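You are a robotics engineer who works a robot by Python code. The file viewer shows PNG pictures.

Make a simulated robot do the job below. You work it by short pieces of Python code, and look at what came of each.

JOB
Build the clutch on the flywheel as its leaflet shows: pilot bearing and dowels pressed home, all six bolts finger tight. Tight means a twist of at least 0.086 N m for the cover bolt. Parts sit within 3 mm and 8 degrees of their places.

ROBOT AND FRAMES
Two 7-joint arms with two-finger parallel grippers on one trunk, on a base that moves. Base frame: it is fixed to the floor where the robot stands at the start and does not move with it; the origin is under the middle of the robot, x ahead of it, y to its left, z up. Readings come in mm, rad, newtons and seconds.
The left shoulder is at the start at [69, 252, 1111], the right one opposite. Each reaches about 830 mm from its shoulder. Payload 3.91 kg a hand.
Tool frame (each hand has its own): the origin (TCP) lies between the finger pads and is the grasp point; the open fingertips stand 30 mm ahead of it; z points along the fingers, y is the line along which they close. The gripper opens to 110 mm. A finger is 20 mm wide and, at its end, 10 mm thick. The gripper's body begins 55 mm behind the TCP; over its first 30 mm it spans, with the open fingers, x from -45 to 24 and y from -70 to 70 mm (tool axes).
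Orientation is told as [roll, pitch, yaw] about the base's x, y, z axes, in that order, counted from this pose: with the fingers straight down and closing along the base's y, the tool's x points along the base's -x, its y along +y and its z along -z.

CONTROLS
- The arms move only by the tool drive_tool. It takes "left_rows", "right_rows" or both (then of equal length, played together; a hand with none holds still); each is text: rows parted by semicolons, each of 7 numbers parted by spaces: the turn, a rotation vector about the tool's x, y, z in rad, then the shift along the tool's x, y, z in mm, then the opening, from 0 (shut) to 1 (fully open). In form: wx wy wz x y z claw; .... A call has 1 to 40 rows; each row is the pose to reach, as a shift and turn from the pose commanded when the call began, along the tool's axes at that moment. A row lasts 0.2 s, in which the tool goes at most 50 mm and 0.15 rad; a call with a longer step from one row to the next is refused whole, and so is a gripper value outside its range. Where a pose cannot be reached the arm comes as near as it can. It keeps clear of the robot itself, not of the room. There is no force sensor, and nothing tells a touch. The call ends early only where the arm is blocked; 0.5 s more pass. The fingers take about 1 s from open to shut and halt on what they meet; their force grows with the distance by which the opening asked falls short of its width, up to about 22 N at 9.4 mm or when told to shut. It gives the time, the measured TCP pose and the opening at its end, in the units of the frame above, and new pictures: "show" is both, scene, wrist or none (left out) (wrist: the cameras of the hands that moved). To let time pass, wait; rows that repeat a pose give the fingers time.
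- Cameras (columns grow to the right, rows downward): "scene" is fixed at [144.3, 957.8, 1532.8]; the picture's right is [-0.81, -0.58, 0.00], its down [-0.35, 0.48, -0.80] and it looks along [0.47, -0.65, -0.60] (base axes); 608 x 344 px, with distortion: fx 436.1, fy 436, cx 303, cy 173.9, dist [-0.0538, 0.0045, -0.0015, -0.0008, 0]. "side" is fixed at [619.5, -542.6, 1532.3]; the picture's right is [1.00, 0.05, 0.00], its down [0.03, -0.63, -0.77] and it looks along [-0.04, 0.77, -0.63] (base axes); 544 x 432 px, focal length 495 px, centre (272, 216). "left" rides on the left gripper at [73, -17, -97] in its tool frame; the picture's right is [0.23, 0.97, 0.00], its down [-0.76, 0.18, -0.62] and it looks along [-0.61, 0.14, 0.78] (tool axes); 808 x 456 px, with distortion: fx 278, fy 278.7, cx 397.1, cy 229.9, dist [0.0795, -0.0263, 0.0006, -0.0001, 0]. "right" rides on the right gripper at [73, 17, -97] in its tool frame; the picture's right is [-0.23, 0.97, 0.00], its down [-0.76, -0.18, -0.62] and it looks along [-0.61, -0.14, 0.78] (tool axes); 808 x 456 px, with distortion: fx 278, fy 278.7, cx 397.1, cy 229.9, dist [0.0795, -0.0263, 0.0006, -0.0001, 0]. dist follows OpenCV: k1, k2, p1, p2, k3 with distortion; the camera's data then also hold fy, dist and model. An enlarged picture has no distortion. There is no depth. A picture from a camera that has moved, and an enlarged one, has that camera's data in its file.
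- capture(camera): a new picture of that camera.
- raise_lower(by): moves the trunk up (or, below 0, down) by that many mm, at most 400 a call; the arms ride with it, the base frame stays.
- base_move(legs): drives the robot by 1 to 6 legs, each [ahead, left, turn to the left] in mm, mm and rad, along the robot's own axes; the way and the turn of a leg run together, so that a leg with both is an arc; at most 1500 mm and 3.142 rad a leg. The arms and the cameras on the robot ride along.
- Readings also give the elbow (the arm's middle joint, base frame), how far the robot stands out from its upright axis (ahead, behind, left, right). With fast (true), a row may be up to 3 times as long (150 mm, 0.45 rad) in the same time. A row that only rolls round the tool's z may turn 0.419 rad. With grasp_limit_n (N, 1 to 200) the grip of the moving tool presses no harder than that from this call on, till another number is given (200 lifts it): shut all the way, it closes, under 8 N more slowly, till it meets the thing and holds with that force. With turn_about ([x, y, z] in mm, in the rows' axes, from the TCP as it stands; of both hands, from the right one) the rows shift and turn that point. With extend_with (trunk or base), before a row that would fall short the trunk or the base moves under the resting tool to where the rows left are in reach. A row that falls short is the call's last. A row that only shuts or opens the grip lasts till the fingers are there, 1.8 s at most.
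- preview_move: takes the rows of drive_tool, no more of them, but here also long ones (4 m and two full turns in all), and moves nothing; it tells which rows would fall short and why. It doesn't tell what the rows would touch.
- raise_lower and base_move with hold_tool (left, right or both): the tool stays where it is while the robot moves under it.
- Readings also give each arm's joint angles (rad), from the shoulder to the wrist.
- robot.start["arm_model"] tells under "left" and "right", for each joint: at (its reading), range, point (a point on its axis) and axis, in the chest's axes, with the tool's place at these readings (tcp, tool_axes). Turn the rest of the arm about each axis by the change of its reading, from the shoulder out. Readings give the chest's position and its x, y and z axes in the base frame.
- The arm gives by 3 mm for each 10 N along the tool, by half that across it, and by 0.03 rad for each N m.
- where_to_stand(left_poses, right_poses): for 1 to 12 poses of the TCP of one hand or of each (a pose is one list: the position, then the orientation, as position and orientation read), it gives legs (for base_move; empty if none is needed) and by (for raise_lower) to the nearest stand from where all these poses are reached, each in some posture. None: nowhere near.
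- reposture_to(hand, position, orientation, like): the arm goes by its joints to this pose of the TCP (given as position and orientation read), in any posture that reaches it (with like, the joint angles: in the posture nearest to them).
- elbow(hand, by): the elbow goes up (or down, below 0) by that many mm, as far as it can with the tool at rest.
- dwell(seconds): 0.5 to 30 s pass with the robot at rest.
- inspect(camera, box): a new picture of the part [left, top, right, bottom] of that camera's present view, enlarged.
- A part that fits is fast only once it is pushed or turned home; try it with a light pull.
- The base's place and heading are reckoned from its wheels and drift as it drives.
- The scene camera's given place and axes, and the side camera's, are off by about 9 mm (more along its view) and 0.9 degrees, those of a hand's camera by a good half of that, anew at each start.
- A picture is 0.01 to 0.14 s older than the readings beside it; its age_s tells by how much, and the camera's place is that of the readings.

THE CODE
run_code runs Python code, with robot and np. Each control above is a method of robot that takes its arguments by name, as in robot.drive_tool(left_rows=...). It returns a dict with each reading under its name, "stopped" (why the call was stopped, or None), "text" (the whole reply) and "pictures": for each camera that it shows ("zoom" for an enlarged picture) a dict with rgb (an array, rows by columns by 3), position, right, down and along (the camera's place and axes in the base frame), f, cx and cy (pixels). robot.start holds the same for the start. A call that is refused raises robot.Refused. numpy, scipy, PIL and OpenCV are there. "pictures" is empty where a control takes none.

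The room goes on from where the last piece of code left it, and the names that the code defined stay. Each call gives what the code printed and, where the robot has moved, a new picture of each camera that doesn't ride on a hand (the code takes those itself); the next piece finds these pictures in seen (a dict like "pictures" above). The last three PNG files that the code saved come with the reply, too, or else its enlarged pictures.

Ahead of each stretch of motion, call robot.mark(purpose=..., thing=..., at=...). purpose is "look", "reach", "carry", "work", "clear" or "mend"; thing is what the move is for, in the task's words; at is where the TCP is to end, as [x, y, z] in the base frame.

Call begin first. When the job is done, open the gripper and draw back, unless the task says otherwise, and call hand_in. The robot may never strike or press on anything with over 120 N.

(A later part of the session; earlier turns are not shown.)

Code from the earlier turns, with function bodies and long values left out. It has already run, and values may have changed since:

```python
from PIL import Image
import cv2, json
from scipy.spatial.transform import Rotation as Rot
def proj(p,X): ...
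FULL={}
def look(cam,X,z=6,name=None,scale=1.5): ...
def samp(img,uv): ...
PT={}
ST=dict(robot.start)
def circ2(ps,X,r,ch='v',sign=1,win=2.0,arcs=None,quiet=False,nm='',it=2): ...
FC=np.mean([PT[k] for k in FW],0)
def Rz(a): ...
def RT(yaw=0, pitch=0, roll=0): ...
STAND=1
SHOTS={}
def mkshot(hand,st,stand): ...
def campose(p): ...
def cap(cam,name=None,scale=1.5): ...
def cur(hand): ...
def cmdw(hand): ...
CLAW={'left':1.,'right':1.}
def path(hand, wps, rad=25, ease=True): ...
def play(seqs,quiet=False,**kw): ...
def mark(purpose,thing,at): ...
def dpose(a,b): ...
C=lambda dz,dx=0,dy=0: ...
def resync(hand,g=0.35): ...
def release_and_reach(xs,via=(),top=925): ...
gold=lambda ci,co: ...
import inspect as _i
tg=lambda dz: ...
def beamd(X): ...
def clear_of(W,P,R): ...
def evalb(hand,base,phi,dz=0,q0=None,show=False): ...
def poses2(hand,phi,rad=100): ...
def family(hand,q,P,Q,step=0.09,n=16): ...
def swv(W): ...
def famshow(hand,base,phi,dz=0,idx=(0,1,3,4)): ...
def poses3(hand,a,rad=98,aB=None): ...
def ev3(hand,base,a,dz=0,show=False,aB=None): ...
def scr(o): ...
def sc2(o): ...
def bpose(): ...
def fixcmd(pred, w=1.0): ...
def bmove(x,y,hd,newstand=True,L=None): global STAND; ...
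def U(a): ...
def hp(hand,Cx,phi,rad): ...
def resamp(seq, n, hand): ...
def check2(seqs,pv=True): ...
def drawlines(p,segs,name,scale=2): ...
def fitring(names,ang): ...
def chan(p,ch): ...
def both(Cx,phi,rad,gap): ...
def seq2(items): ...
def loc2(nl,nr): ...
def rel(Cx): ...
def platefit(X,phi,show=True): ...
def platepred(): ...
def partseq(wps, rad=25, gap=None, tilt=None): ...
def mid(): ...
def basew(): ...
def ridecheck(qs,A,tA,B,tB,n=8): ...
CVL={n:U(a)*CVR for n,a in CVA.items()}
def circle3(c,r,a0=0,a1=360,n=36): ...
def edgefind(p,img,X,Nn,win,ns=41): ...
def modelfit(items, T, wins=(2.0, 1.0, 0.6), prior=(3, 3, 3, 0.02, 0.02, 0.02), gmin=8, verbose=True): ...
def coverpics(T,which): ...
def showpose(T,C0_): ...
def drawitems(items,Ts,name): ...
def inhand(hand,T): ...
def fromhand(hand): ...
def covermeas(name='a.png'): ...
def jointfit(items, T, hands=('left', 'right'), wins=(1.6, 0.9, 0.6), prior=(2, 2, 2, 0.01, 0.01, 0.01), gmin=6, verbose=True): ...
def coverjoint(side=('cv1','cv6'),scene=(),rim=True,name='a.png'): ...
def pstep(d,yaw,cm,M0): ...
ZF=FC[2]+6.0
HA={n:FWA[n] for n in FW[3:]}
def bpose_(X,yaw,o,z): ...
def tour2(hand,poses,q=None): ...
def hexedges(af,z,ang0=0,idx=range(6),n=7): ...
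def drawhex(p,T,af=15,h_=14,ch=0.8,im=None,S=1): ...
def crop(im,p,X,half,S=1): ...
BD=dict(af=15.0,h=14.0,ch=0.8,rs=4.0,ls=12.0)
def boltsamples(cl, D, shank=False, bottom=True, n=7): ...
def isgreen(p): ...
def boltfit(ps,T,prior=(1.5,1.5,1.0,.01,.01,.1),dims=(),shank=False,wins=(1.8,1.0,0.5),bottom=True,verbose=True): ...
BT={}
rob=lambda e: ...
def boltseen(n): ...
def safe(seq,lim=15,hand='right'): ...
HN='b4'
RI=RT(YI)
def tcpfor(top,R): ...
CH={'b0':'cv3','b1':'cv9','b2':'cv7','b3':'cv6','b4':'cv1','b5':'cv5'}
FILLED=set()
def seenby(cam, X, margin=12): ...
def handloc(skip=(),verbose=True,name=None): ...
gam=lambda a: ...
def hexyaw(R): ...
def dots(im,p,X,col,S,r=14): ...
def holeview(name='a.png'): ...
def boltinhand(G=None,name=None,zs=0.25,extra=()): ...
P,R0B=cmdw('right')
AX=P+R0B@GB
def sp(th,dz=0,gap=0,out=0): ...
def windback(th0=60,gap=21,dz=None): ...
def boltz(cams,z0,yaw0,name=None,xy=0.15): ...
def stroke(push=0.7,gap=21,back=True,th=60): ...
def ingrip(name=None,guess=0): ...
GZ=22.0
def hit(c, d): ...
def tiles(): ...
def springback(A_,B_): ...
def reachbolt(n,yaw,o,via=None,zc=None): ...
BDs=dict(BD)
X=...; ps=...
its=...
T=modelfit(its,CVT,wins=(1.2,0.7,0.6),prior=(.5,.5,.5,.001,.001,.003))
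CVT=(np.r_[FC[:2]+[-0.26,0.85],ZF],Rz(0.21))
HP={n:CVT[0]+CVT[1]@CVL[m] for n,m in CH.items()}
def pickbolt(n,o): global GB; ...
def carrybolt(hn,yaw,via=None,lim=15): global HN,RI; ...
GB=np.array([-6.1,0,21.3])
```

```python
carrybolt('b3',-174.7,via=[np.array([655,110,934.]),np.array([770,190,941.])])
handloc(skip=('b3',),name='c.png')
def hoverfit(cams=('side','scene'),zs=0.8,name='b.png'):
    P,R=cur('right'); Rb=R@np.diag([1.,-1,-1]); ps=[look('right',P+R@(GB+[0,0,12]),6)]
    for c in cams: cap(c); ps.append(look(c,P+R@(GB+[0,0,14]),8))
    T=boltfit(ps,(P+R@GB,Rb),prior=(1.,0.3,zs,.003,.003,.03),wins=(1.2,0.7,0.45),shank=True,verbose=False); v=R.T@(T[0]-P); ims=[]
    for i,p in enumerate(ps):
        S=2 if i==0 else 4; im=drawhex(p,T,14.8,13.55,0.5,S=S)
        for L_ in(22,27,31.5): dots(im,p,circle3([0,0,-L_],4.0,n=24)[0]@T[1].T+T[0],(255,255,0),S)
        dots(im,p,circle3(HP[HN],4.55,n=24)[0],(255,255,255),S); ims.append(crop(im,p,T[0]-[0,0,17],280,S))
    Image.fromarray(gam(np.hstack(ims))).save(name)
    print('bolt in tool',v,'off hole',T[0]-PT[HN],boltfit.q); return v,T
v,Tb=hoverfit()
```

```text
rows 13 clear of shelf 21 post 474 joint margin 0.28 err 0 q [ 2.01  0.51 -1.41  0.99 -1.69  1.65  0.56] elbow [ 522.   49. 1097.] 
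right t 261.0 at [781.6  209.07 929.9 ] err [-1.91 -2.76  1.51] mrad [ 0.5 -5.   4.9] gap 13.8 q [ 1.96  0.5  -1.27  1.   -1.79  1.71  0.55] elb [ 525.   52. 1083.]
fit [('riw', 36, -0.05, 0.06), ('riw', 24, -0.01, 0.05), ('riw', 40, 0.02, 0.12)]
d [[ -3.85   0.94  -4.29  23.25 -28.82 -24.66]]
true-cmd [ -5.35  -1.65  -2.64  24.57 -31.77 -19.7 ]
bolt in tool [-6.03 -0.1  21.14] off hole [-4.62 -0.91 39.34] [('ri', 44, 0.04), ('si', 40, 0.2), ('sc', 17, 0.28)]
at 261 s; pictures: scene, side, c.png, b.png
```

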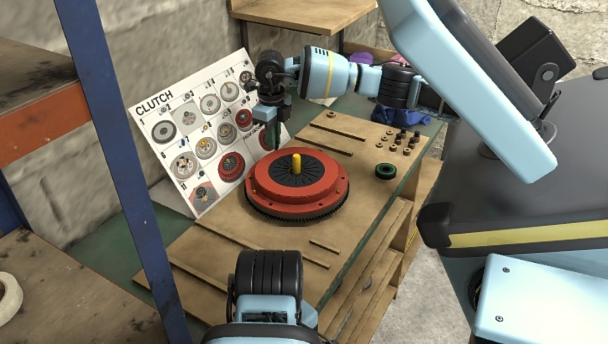

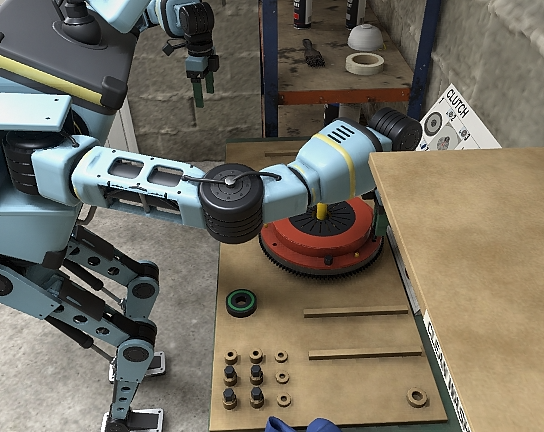

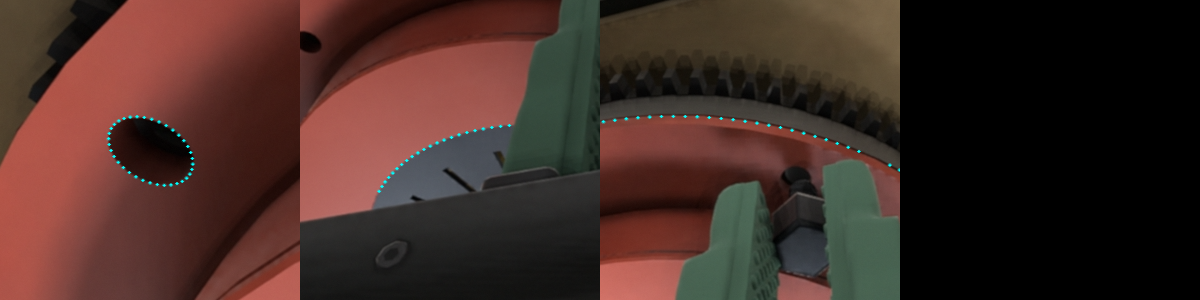

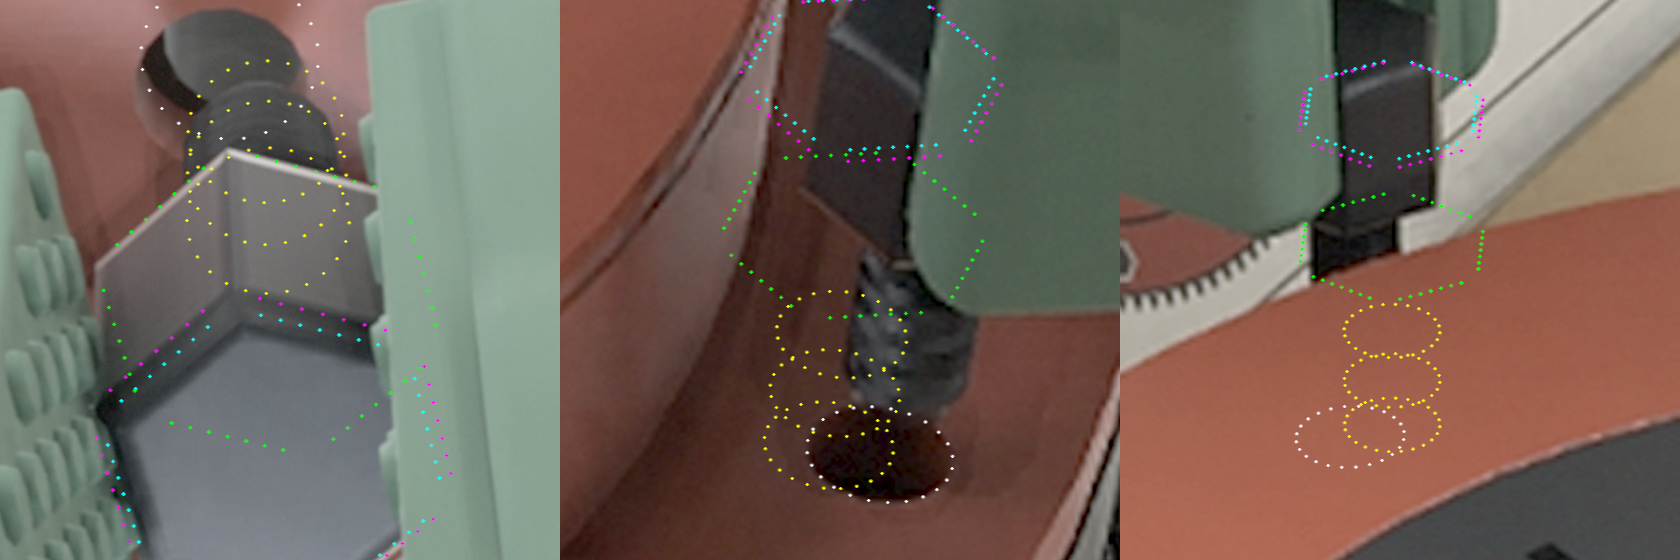

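```python
src=_i.getsource(jointfit).replace("out.append(e if raw else e*w/0.1)","out.append(e if raw else rob(e*w/0.1))").replace("loss='cauchy',","")
exec(src)
from matplotlib.path import Path as _P
```

```text
Traceback (most recent call last):
  File "code176", line 3, in <module>
    from matplotlib.path import Path as _P
ModuleNotFoundError: No module named 'matplotlib'
at 261 s; pictures: none, as the robot has not moved
```

```python
DOWT={n:PT[n]+[0.0,0.1,14.1] for n in('dA','dB','dC')}
def handloc(skip=(),verbose=True,name=None,reset=True):
    cap('right'); items=[]; G=cv2.dilate(cv2.erode(isgreen(FULL['right']).astype('u1'),np.ones((3,3))),np.ones((7,7))).astype(float)
    if reset: SHOTS[mkshot('right',ST,STAND)]['d']=np.zeros(6)
    cc=campose(FULL['right'])[0]; a=np.degrees(np.arctan2(cc[1]-FC[1],cc[0]-FC[0])); dcam=np.linalg.norm((cc-FC)[:2]); P,R=cur('right')
    def blocked(X,c0,z0,z1,r):
        d=cc-X; out=np.zeros(len(X),bool)
        for z in np.linspace(z0,z1,12):
            t=(z-X[:,2])/d[:,2]; out|=(t>0)&(np.linalg.norm((X+d*t[:,None])[:,:2]-c0[:2],axis=1)<r)
        return out
    def add_(X,Nn,z,w,fing=True,nmin=10):
        ok=seenby('right',X)
        if fing: ok&=np.nan_to_num(samp(G,proj(FULL['right'],X)),nan=1)<0.2
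        if CLAW['right']<0.1 and HOLDING:
            b=P+R@GB; ok&=~blocked(X,b,b[2]-30,b[2]-13,4.9)&~blocked(X,b,b[2]-14,b[2],9.3)
        ok&=~blocked(X,FC,ZF+26,ZF+26.8,104) if X[0,2]<ZF+20 else ~blocked(X,FC,FC[2]+34,FC[2]+75,12)
        if ok.sum()>=nmin: items.append((look('right',X[ok].mean(0),z),X[ok],Nn[ok],w,'w'))
    if 'rel' not in FILLED: add_(*circle3(PT['rel'],24.25,n=40),2.5,0.7,False,30)
    for n,X in HP.items():
        if n not in FILLED and n not in skip: add_(*circle3(X,4.55),6,1,nmin=12)
    add_(*circle3(CVT[0]+[0,0,26.85],70.3,0,360,140),2,1)
    if dcam>160: add_(*circle3(FC,127.75,a-30,a+30,50),2.2,0.7)
    jointfit(items,(np.zeros(3),np.eye(3)),hands=('right',),wins=(2.2,1.1,0.6),verbose=verbose)
    if name: drawitems([it[:4] for it in items],[(np.zeros(3),np.eye(3))]*len(items),name)
    print('true-cmd',dpose(cur('right'),cmdw('right')))
HOLDING=True
handloc(name='c.png'); v,Tb=hoverfit()
```

```text
fit [('riw', 36, -0.0, 0.03), ('riw', 25, 0.3, 0.31), ('riw', 22, 0.01, 0.08), ('riw', 49, -0.05, 0.05)]
d [[ 2.27  1.33  0.65 -4.53 -0.48  3.93]]
true-cmd [ 0.77 -1.26  2.31 -3.1  -3.35  8.91]
bolt in tool [-6.26 -0.31 21.56] off hole [ 0.66 -1.09 44.03] [('ri', 46, 0.08), ('si', 28, 0.08), ('sc', 22, 0.2)]
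at 261 s; pictures: c.png, b.png
```

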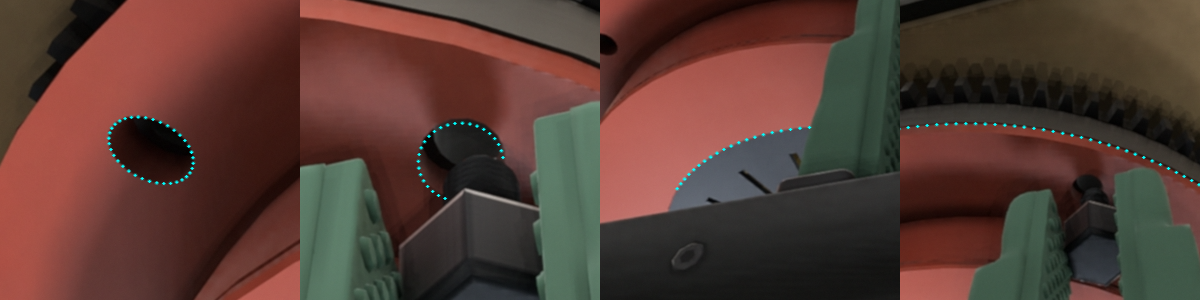

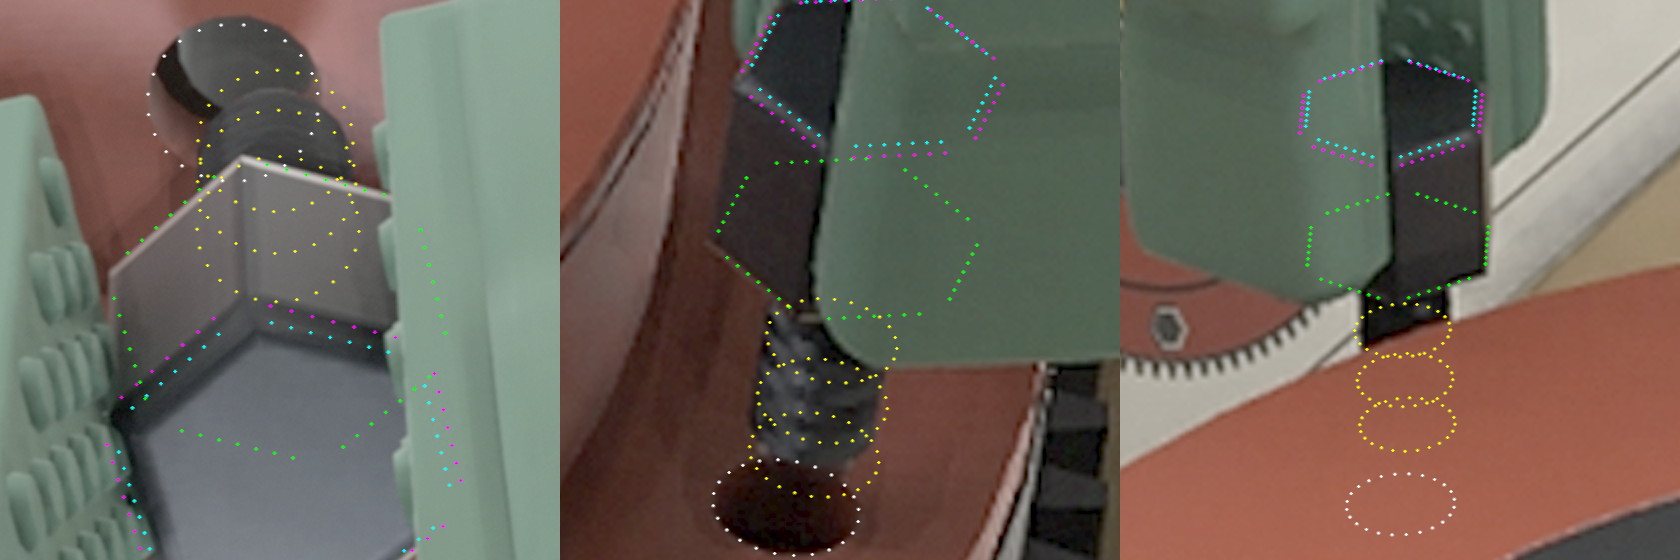

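```python
GB=np.array([-6.4,-0.05,21.5])
def aimof(hn): return PT[hn][:2]+[0.03,0.15]+(HP[hn]-PT[hn])[:2]*0.25
def lower(dxy,dz,n=2):
    P,R=cmdw('right'); fs=np.linspace(0,1,n+1)[1:]
    play({'right':[(P+np.r_[np.array(dxy)*min(1,f*n/max(1,n-1) if n<3 else f*n/1.2),-dz*f],R,0) for f in fs]})
lower(aimof(HN)-Tb[0][:2]+[0.3,0],4.5)
handloc(); v,Tb=hoverfit(zs=0.3)
```

```text
right t 261.9 at [782.4  211.57 925.3 ] err [-0.77 -1.83  1.41] mrad [ 2.5 -4.8  4.9] gap 13.8 q [ 1.95  0.51 -1.27  1.   -1.8   1.71  0.55] elb [ 523.   50. 1084.]
fit [('riw', 36, 0.01, 0.02), ('riw', 16, 0.29, 0.35), ('riw', 16, -0.01, 0.12), ('riw', 49, -0.03, 0.04)]
d [[ 1.03 -0.34  1.33 -1.38 -0.17  3.6 ]]
true-cmd [ 0.13 -1.85  1.89  1.86 -3.63  7.91]
bolt in tool [-5.95 -0.08 20.96] off hole [ 0.   -0.2  39.71] [('ri', 46, 0.05), ('si', 25, 0.09), ('sc', 11, 0.17)]
at 262 s; pictures: scene, side, b.png
```

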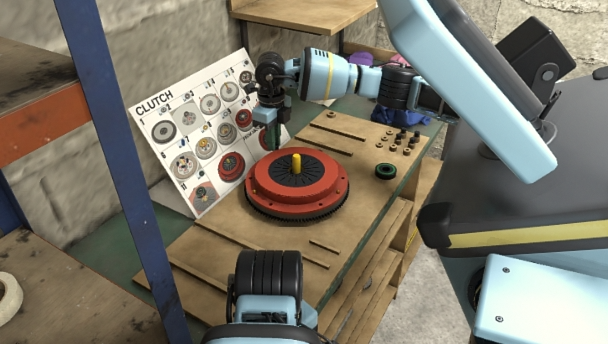

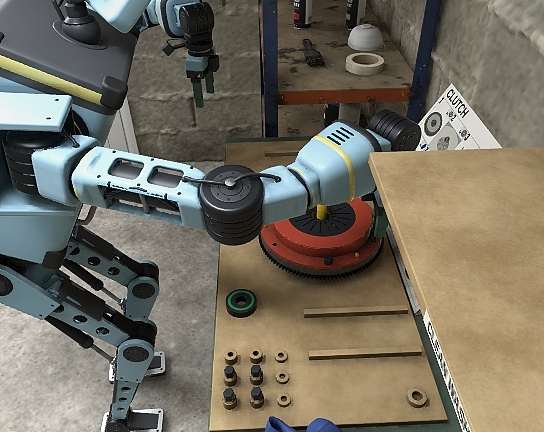

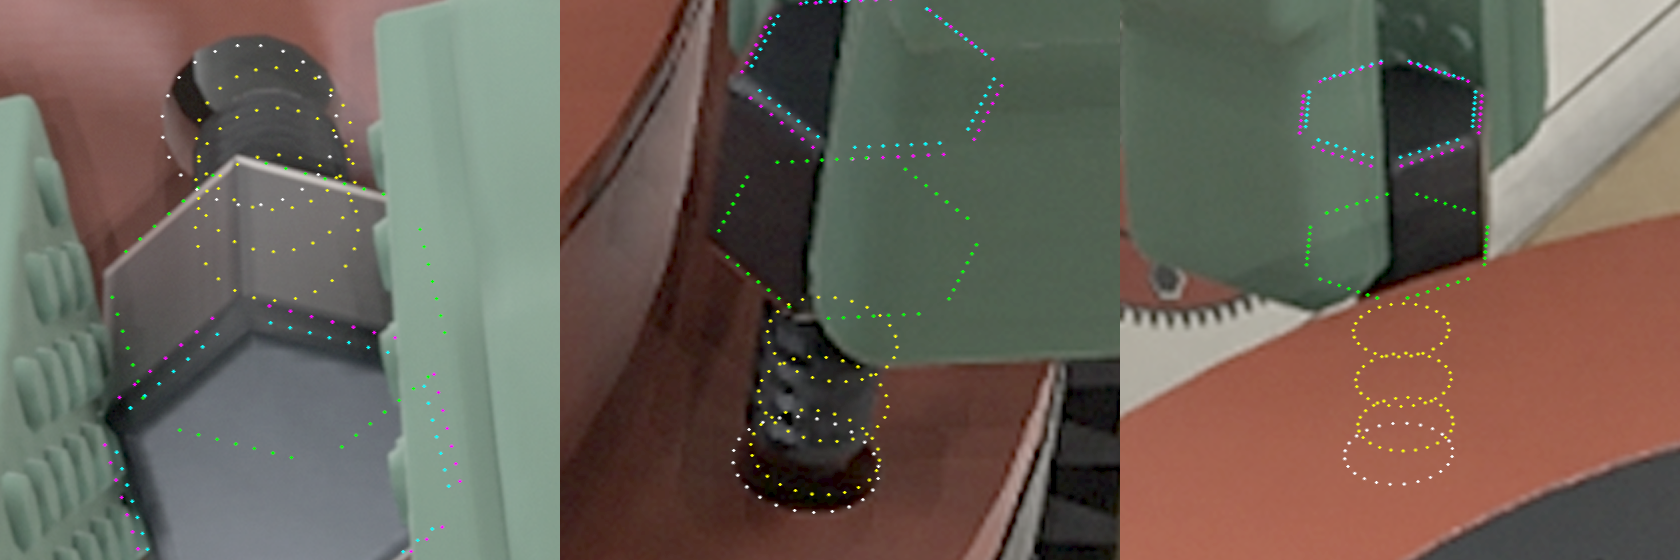

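```python
lower([0.35,0.7],11.5,3)
handloc(); v,Tb=hoverfit(zs=0.3)
```

```text
right t 262.9 at [783.5  211.97 912.6 ] err [-0.02 -2.13  0.21] mrad [1.  0.1 3.9] gap 13.8 q [ 1.93  0.5  -1.28  0.99 -1.8   1.69  0.55] elb [ 523.   53. 1075.]
fit [('riw', 36, 0.02, 0.02), ('riw', 45, -0.01, 0.04)]
d [[ 0.6  -0.35  0.16  2.   -0.01  3.63]]
true-cmd [ 0.07 -2.15 -0.04  2.5  -0.63  6.5 ]
bolt in tool [-6.04 -0.08 21.15] off hole [ 0.15  0.22 26.11] [('ri', 45, 0.05), ('si', 28, 0.12), ('sc', 9, 0.25)]
at 263 s; pictures: scene, side, b.png
```

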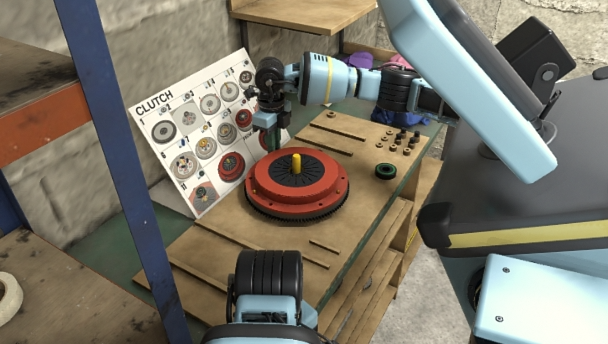

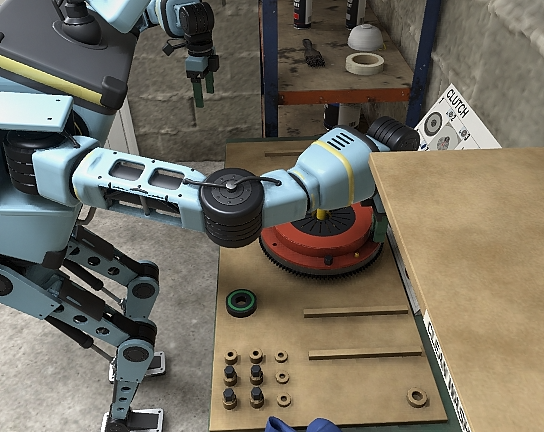

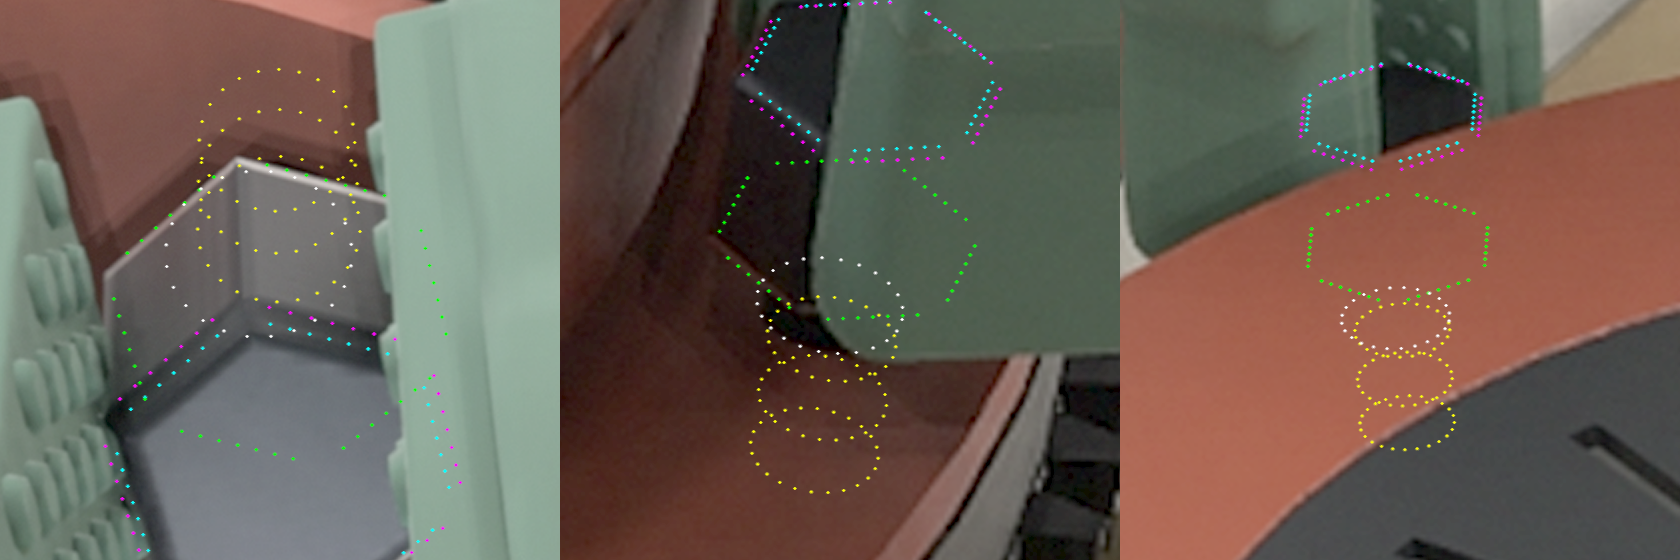

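```python
def sp(th,z,gap,G=None):
    G=GS if G is None else G; R=R0B@Rz(th); return (np.r_[(AX-R@np.r_[G[:2],0])[:2],FC[2]+z+ZB],R,gap/110)
def windback(th0=60,gap=21):
    P,R=cmdw('right')
    return [(P,R,gap/110)]+[sp(th0*f,42.8,gap) for f in(0.72,0.34,0.07,0)]
def stroke(back=True,th=60,fs=(0.22,0.6,0.92,1)):
    s=[sp(0,42.8,0)]+[sp(th*f,42.8-0.5*min(1,2*f),0) for f in fs]
    if back: s+=[sp(th,42.3,21)]+[sp(th*f,42.8,21) for f in(0.72,0.34,0.07,0)]
    return s
def headview(z0,name='a.png'):
    handloc(verbose=False); P,R=cur('right'); X=np.r_[PT[HN][:2]+[0.05,0.15],FC[2]+z0]; p=look('right',X-[0,0,4],6); Rb=R@np.diag([1.,-1,-1])
    T=boltfit([p],(X,Rb@Rz(5)),prior=(0.4,0.4,0.25,.002,.002,.15),wins=(1.5,0.8,0.45),verbose=False)
    print('head in tool',R.T@(T[0]-P),'off',T[0]-PT[HN],'lag %.1f'%hexyaw(Rb.T@T[1]),boltfit.q)
    if name: Image.fromarray(gam(crop(drawhex(p,T,14.8,13.55,0.5,S=2),p,T[0]-[0,0,6],300,2))).save(name)
    return T
def startbolt(off,o=7.6):
    global AX,R0B,GS,ZB,HOLDING
    P,R0B=cmdw('right'); AX=P+R0B@GB-np.r_[off,0]; GS=np.array([np.sign(GB[0])*o,0,0]); ZB=np.clip(-(cur('right')[0]-P)[2]*0.5,-0.6,0.6)
    z0=FC[2]+23.55+GB[2]-2.4+ZB-FC[2]-ZB
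    play({'right':[sp(0,(P[2]-FC[2]-ZB+z0)/2,0,GB),sp(0,z0,0,GB)]})
    mark('work','cover bolt',sp(30,42.5,0)[0])
    play({'right':[sp(th,z0,0,GB) for th in(10,30,52,60)]},fast=True)
GB=np.array([-6.15,-0.05,21.3])
startbolt((Tb[0]-PT[HN])[:2]*0.5)
handloc(verbose=False); v,Tb=boltinhand(name='b.png')
HOLDING=False
play({'right':windback()},fast=True)
T=headview(23.35); cap('side'); boltz(('side',),23.3,hexyaw(T[1]),'c.png')
```

```text
right t 263.5 at [783.   212.67 909.3 ] err [-0.44 -1.32  1.74] mrad [-2.7 -3.3  1.9] gap 13.5 q [ 1.93  0.5  -1.28  0.99 -1.8   1.68  0.55] elb [ 520.   54. 1073.]
right t 264.7 at [781.   206.87 909.1 ] err [ 0.17 -1.56  1.54] mrad [ 2.  -1.1 -1.1] gap 13.5 q [ 1.9   0.52 -1.25  1.01 -1.82  1.69  1.6 ] elb [ 519.   51. 1070.]
true-cmd [ 0.04 -2.76  0.86  0.98 -1.08 -0.54]
bolt in tool [-6.05 -0.05 21.32] off hole [ 0.01 -0.62 22.  ] turn in grip -0.3 [('ri', 39, 0.04)]
right t 266.4 at [784.1  213.27 908.  ] err [-0.78 -0.91  0.09] mrad [-1.1  0.9  0.9] gap 20.8 q [ 1.93  0.49 -1.3   0.97 -1.79  1.67  0.55] elb [ 524.   57. 1076.]
true-cmd [ 1.09 -1.81  0.68  2.17  1.79 -0.16]
head in tool [-8.05  1.27 19.93] off [ 0.6  -0.87 23.58] lag 0.0 [('ri', 56, 0.05)]
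head ('side',) [ 0.11 -0.02 23.8 ] yaw 5.7 [('si', 27, 0.08)]
at 266 s; pictures: scene, side, b.png, a.png, c.png
```

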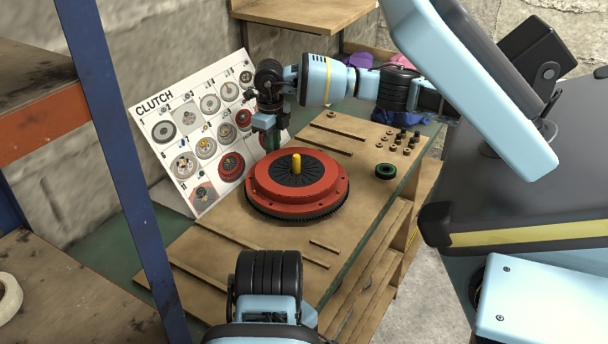

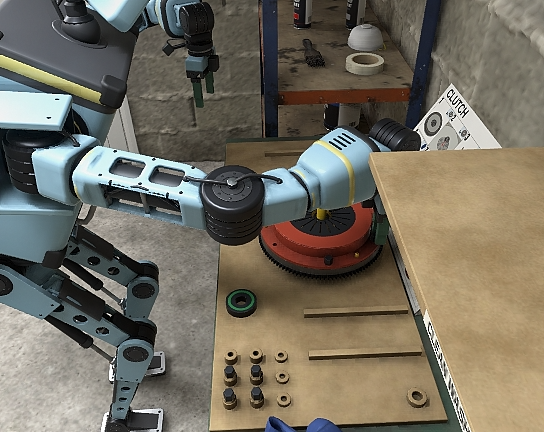

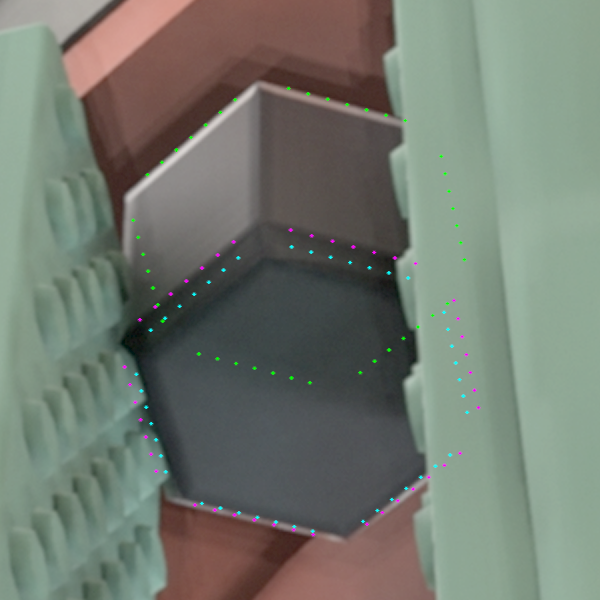

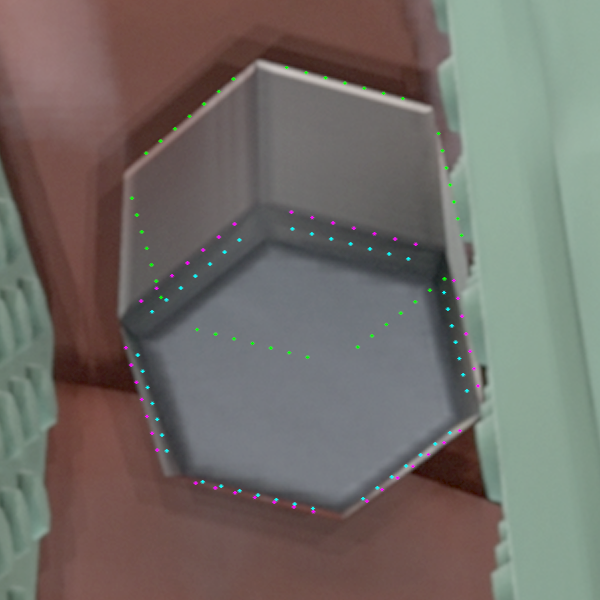

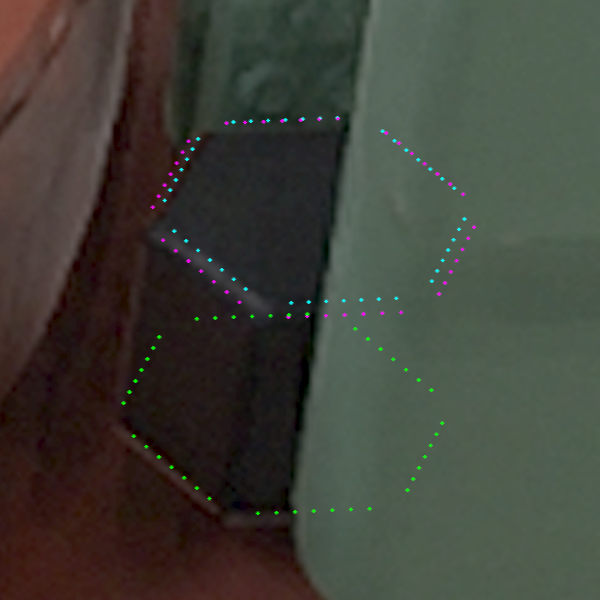

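```python
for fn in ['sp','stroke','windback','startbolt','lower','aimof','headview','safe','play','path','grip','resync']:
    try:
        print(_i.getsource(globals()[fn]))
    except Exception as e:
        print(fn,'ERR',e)
print(GZ, PT[HN], cur('right')[0], cmdw('right')[0])
```

```text
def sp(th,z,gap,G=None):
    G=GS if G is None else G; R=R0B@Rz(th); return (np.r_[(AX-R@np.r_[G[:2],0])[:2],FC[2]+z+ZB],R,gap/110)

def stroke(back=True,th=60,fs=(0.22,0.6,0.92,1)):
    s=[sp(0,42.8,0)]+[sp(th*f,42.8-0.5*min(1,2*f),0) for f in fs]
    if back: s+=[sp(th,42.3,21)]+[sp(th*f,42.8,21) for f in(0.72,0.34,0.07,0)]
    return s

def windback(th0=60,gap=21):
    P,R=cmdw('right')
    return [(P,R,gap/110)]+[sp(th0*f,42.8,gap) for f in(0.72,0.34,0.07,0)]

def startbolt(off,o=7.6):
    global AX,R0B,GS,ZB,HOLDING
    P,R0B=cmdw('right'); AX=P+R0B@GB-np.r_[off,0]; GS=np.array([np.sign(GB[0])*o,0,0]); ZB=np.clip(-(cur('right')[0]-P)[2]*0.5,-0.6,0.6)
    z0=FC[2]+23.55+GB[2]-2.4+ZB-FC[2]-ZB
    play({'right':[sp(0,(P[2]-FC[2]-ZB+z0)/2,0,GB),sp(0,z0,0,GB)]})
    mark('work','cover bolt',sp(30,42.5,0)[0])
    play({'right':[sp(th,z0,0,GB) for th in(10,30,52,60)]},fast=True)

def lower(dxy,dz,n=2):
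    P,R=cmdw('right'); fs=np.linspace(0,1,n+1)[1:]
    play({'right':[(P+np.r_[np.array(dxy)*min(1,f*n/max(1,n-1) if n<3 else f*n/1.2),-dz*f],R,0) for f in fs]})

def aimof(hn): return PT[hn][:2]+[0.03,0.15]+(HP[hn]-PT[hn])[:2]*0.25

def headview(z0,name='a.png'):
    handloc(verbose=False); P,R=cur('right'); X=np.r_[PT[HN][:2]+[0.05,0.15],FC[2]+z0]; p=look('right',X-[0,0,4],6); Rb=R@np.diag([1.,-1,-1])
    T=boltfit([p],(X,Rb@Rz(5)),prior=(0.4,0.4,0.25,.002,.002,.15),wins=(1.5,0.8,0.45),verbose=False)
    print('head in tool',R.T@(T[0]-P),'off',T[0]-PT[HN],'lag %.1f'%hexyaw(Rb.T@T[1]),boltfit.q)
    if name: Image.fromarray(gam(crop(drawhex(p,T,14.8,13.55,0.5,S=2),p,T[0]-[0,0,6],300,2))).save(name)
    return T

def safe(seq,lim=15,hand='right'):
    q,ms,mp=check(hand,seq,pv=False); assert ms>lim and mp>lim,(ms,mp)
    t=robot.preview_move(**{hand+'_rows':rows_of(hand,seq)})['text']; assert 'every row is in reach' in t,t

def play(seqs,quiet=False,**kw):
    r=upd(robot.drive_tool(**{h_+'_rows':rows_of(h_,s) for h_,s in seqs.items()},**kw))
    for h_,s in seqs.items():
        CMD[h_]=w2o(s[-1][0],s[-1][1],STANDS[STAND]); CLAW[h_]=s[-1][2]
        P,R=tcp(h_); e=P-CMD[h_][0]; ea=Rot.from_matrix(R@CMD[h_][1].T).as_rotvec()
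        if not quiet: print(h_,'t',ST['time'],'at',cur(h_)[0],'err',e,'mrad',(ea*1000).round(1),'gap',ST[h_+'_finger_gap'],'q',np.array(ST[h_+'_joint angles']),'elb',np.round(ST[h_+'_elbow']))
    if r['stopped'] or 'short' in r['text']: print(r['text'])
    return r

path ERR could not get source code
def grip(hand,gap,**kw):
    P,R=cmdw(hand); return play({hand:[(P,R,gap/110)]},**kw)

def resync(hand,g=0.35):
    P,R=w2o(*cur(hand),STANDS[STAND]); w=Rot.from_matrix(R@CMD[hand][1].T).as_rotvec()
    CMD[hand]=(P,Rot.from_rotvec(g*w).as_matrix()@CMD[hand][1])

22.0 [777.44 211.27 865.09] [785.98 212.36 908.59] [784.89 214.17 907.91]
at 266 s; pictures: none, as the robot has not moved
```

```python
AX=AX+R0B@np.array([-0.2,1.0,0])
mark('work','cover bolt',sp(30,42.5,0)[0])
play({'right':stroke()*4},fast=True)
T=headview(22.5)
cap('side');cap('scene')
T=boltz(['side','scene'],22.5,hexyaw(T[1]),'b.png')
```

```text
right t 276.0 at [784.8  212.07 908.2 ] err [ 0.02 -1.09  0.29] mrad [0.  0.  0.9] gap 20.8 q [ 1.93  0.5  -1.29  0.98 -1.79  1.67  0.54] elb [ 524.   57. 1078.]
true-cmd [ 0.36 -1.26 -0.45  2.12 -0.22  2.89]
head in tool [-6.93  0.09 19.89] off [ 0.81 -0.08 22.47] lag 2.7 [('ri', 61, 0.02)]
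head ['side', 'scene'] [ 0.04 -0.03 23.05] yaw 7.4 [('si', 26, 0.07), ('sc', 6, 0.12)]
at 276 s; pictures: scene, side, a.png, b.png
```

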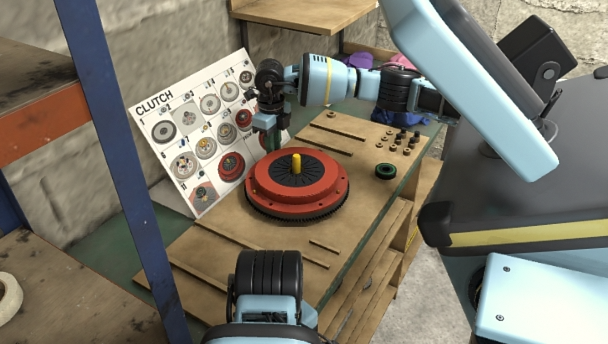

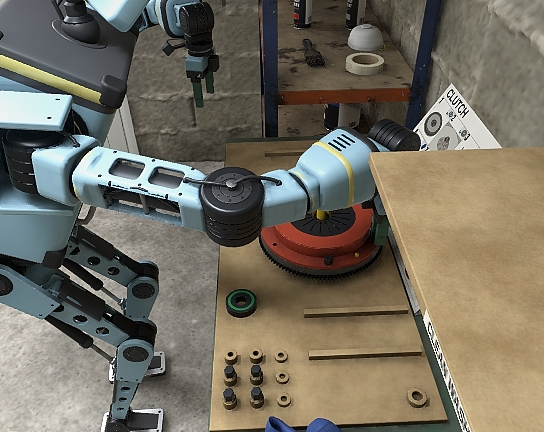

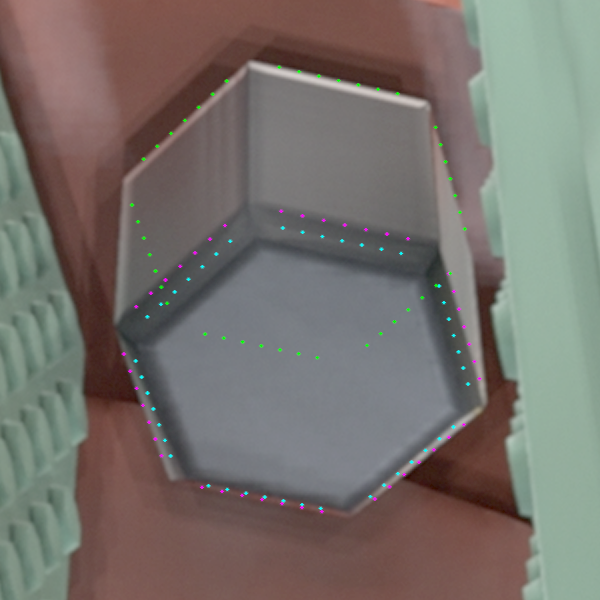

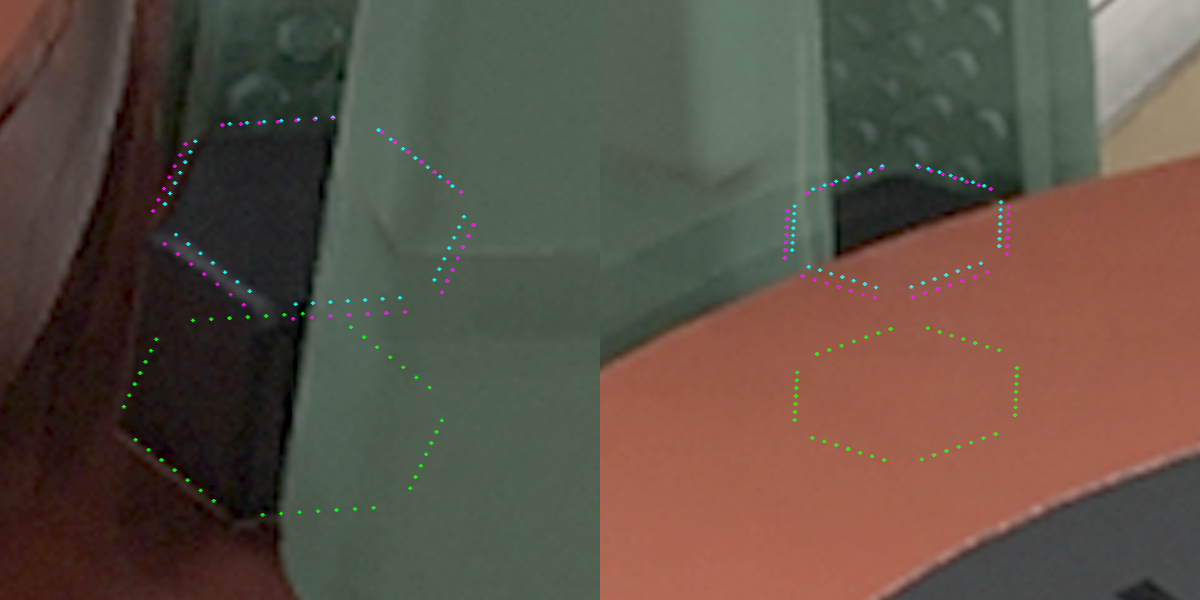

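```python
play({'right':stroke()*4},fast=True)
T=headview(21.6)
cap('side');cap('scene')
T=boltz(['side','scene'],21.8,hexyaw(T[1]),'b.png')
```

```text
right t 286.4 at [784.   211.57 908.4 ] err [-0.78 -1.59  0.49] mrad [1.5 5.2 6.9] gap 21.0 q [ 1.93  0.49 -1.29  0.97 -1.79  1.67  0.53] elb [ 522.   59. 1075.]
true-cmd [ 0.51 -0.6   0.41  3.04  4.48  5.8 ]
head in tool [-7.05  0.85 21.56] off [ 0.82 -0.18 21.69] lag 4.2 [('ri', 54, 0.04)]
head ['side', 'scene'] [ 0.06 -0.01 22.11] yaw 10.5 [('si', 28, 0.06), ('sc', 5, 0.28)]
at 286 s; pictures: scene, side, a.png, b.png
```

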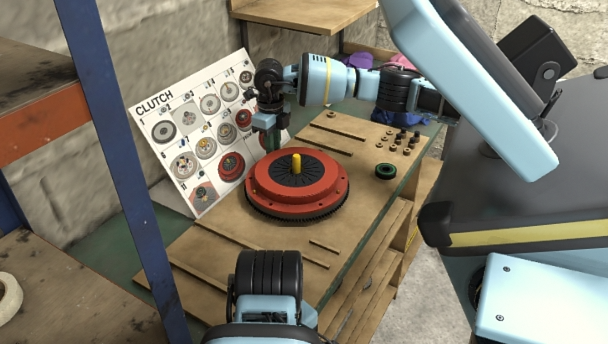

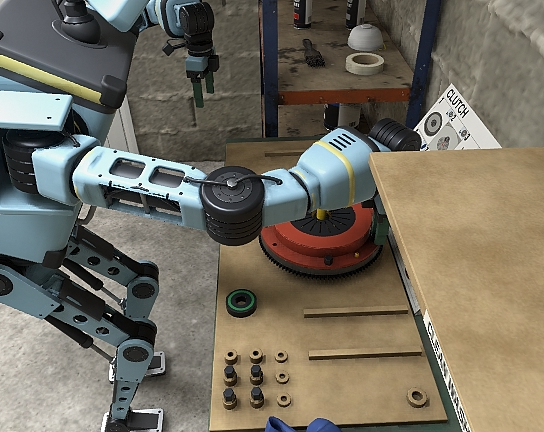

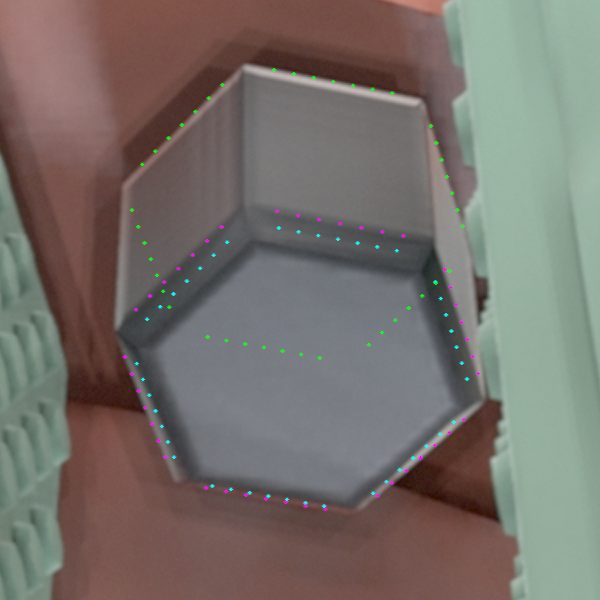

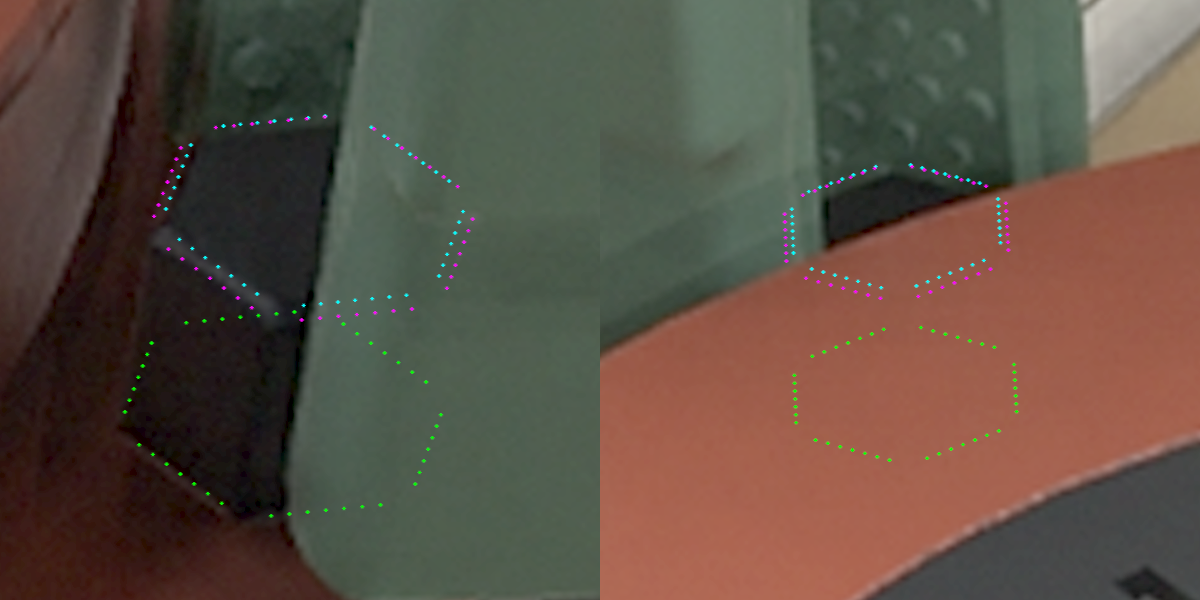

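```python
play({'right':stroke()*4},fast=True)
T=headview(20.8)
cap('side');cap('scene')
T=boltz(['side','scene'],21.2,hexyaw(T[1]),'b.png')
if T[0][2]-FC[2]>20.7:
    play({'right':stroke()*3},fast=True)
    T=headview(20.2)
    cap('side');cap('scene')
    T=boltz(['side','scene'],20.6,hexyaw(T[1]),'b.png')
```

```text
right t 297.0 at [784.5  212.77 908.2 ] err [-0.28 -0.39  0.29] mrad [-1.3  2.9 -1.1] gap 21.0 q [ 1.93  0.49 -1.29  0.98 -1.8   1.67  0.55] elb [ 524.   60. 1073.]
true-cmd [ 0.34 -0.2  -0.75 -0.33  1.01  0.11]
head in tool [-6.83  0.66 21.56] off [ 0.92  0.39 20.51] lag 2.6 [('ri', 59, 0.02)]
head ['side', 'scene'] [ 0.13 -0.01 21.22] yaw 6.2 [('si', 29, 0.07), ('sc', 1, 0.09)]
right t 304.7 at [784.4  213.07 907.6 ] err [-0.38 -0.09 -0.31] mrad [-0.3  3.  -0.1] gap 21.0 q [ 1.93  0.49 -1.28  0.97 -1.8   1.67  0.54] elb [ 522.   59. 1076.]
true-cmd [ 0.67 -1.17 -0.57  4.57  2.21  8.54]
head in tool [-7.14 -0.11 22.47] off [ 0.84  0.21 19.8 ] lag 2.9 [('ri', 61, 0.02)]
head ['side', 'scene'] [ 0.18 -0.11 20.62] yaw 8.3 [('si', 28, 0.09), ('sc', 6, 0.17)]
at 305 s; pictures: scene, side, a.png, b.png
```

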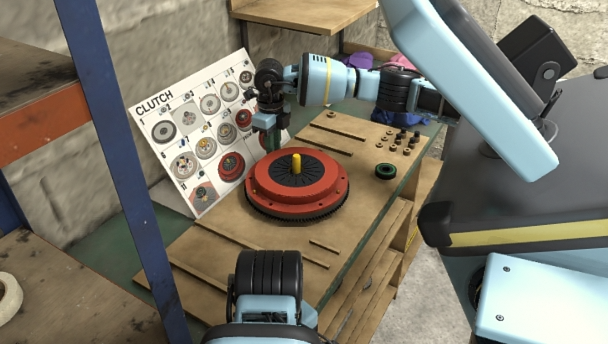

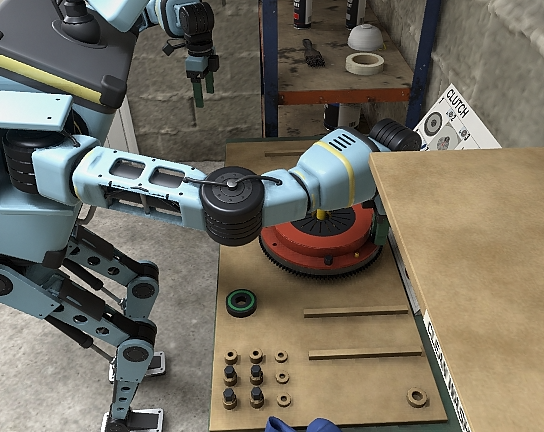

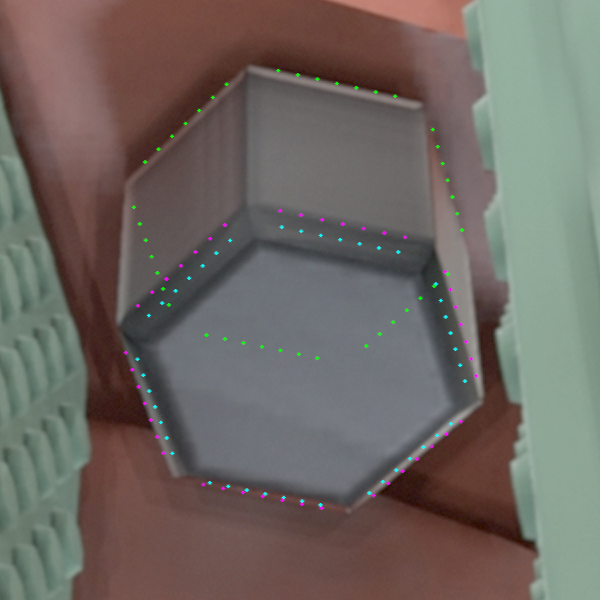

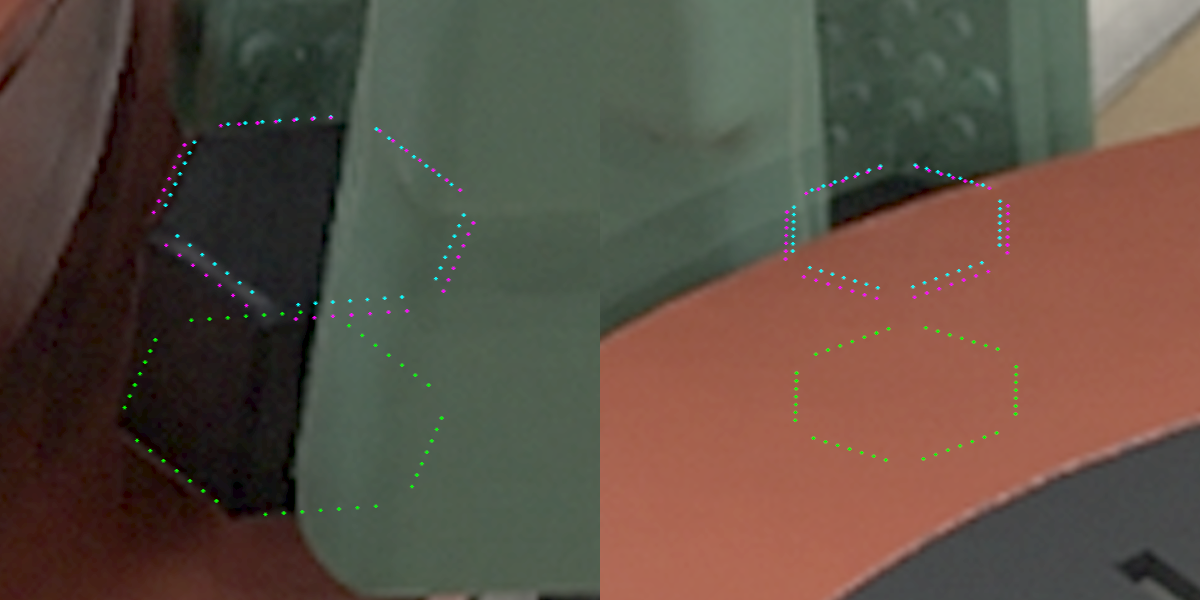

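```python
play({'right':stroke(back=False)},fast=True)
a=ingrip('a.png',(0,15,30,45))
if abs(a)<8 and ST['right_finger_gap']>13.3:
    play({'right':windback()+stroke(back=False)},fast=True)
    a=ingrip('b.png',(0,15,30,45))
```

```text
right t 306.3 at [782.   204.87 908.7 ] err [ 0.4  -1.39  1.29] mrad [ 2.6 -1.9  0.9] gap 13.8 q [ 1.89  0.52 -1.22  1.01 -1.84  1.7   1.59] elb [ 519.   49. 1065.]
lag behind the fingers 1.8 deg in tool [-7.34  0.15 22.33] ('ri', 39, 0.02) gap 13.8
right t 309.1 at [781.4  206.07 907.5 ] err [-0.2  -0.19  0.09] mrad [ 3.1 -2.7 -3.1] gap 13.8 q [ 1.89  0.52 -1.22  1.01 -1.84  1.7   1.6 ] elb [ 520.   49. 1063.]
lag behind the fingers 1.6 deg in tool [-6.59  0.16 22.79] ('ri', 40, 0.03) gap 13.8
at 309 s; pictures: scene, side, a.png, b.png
```

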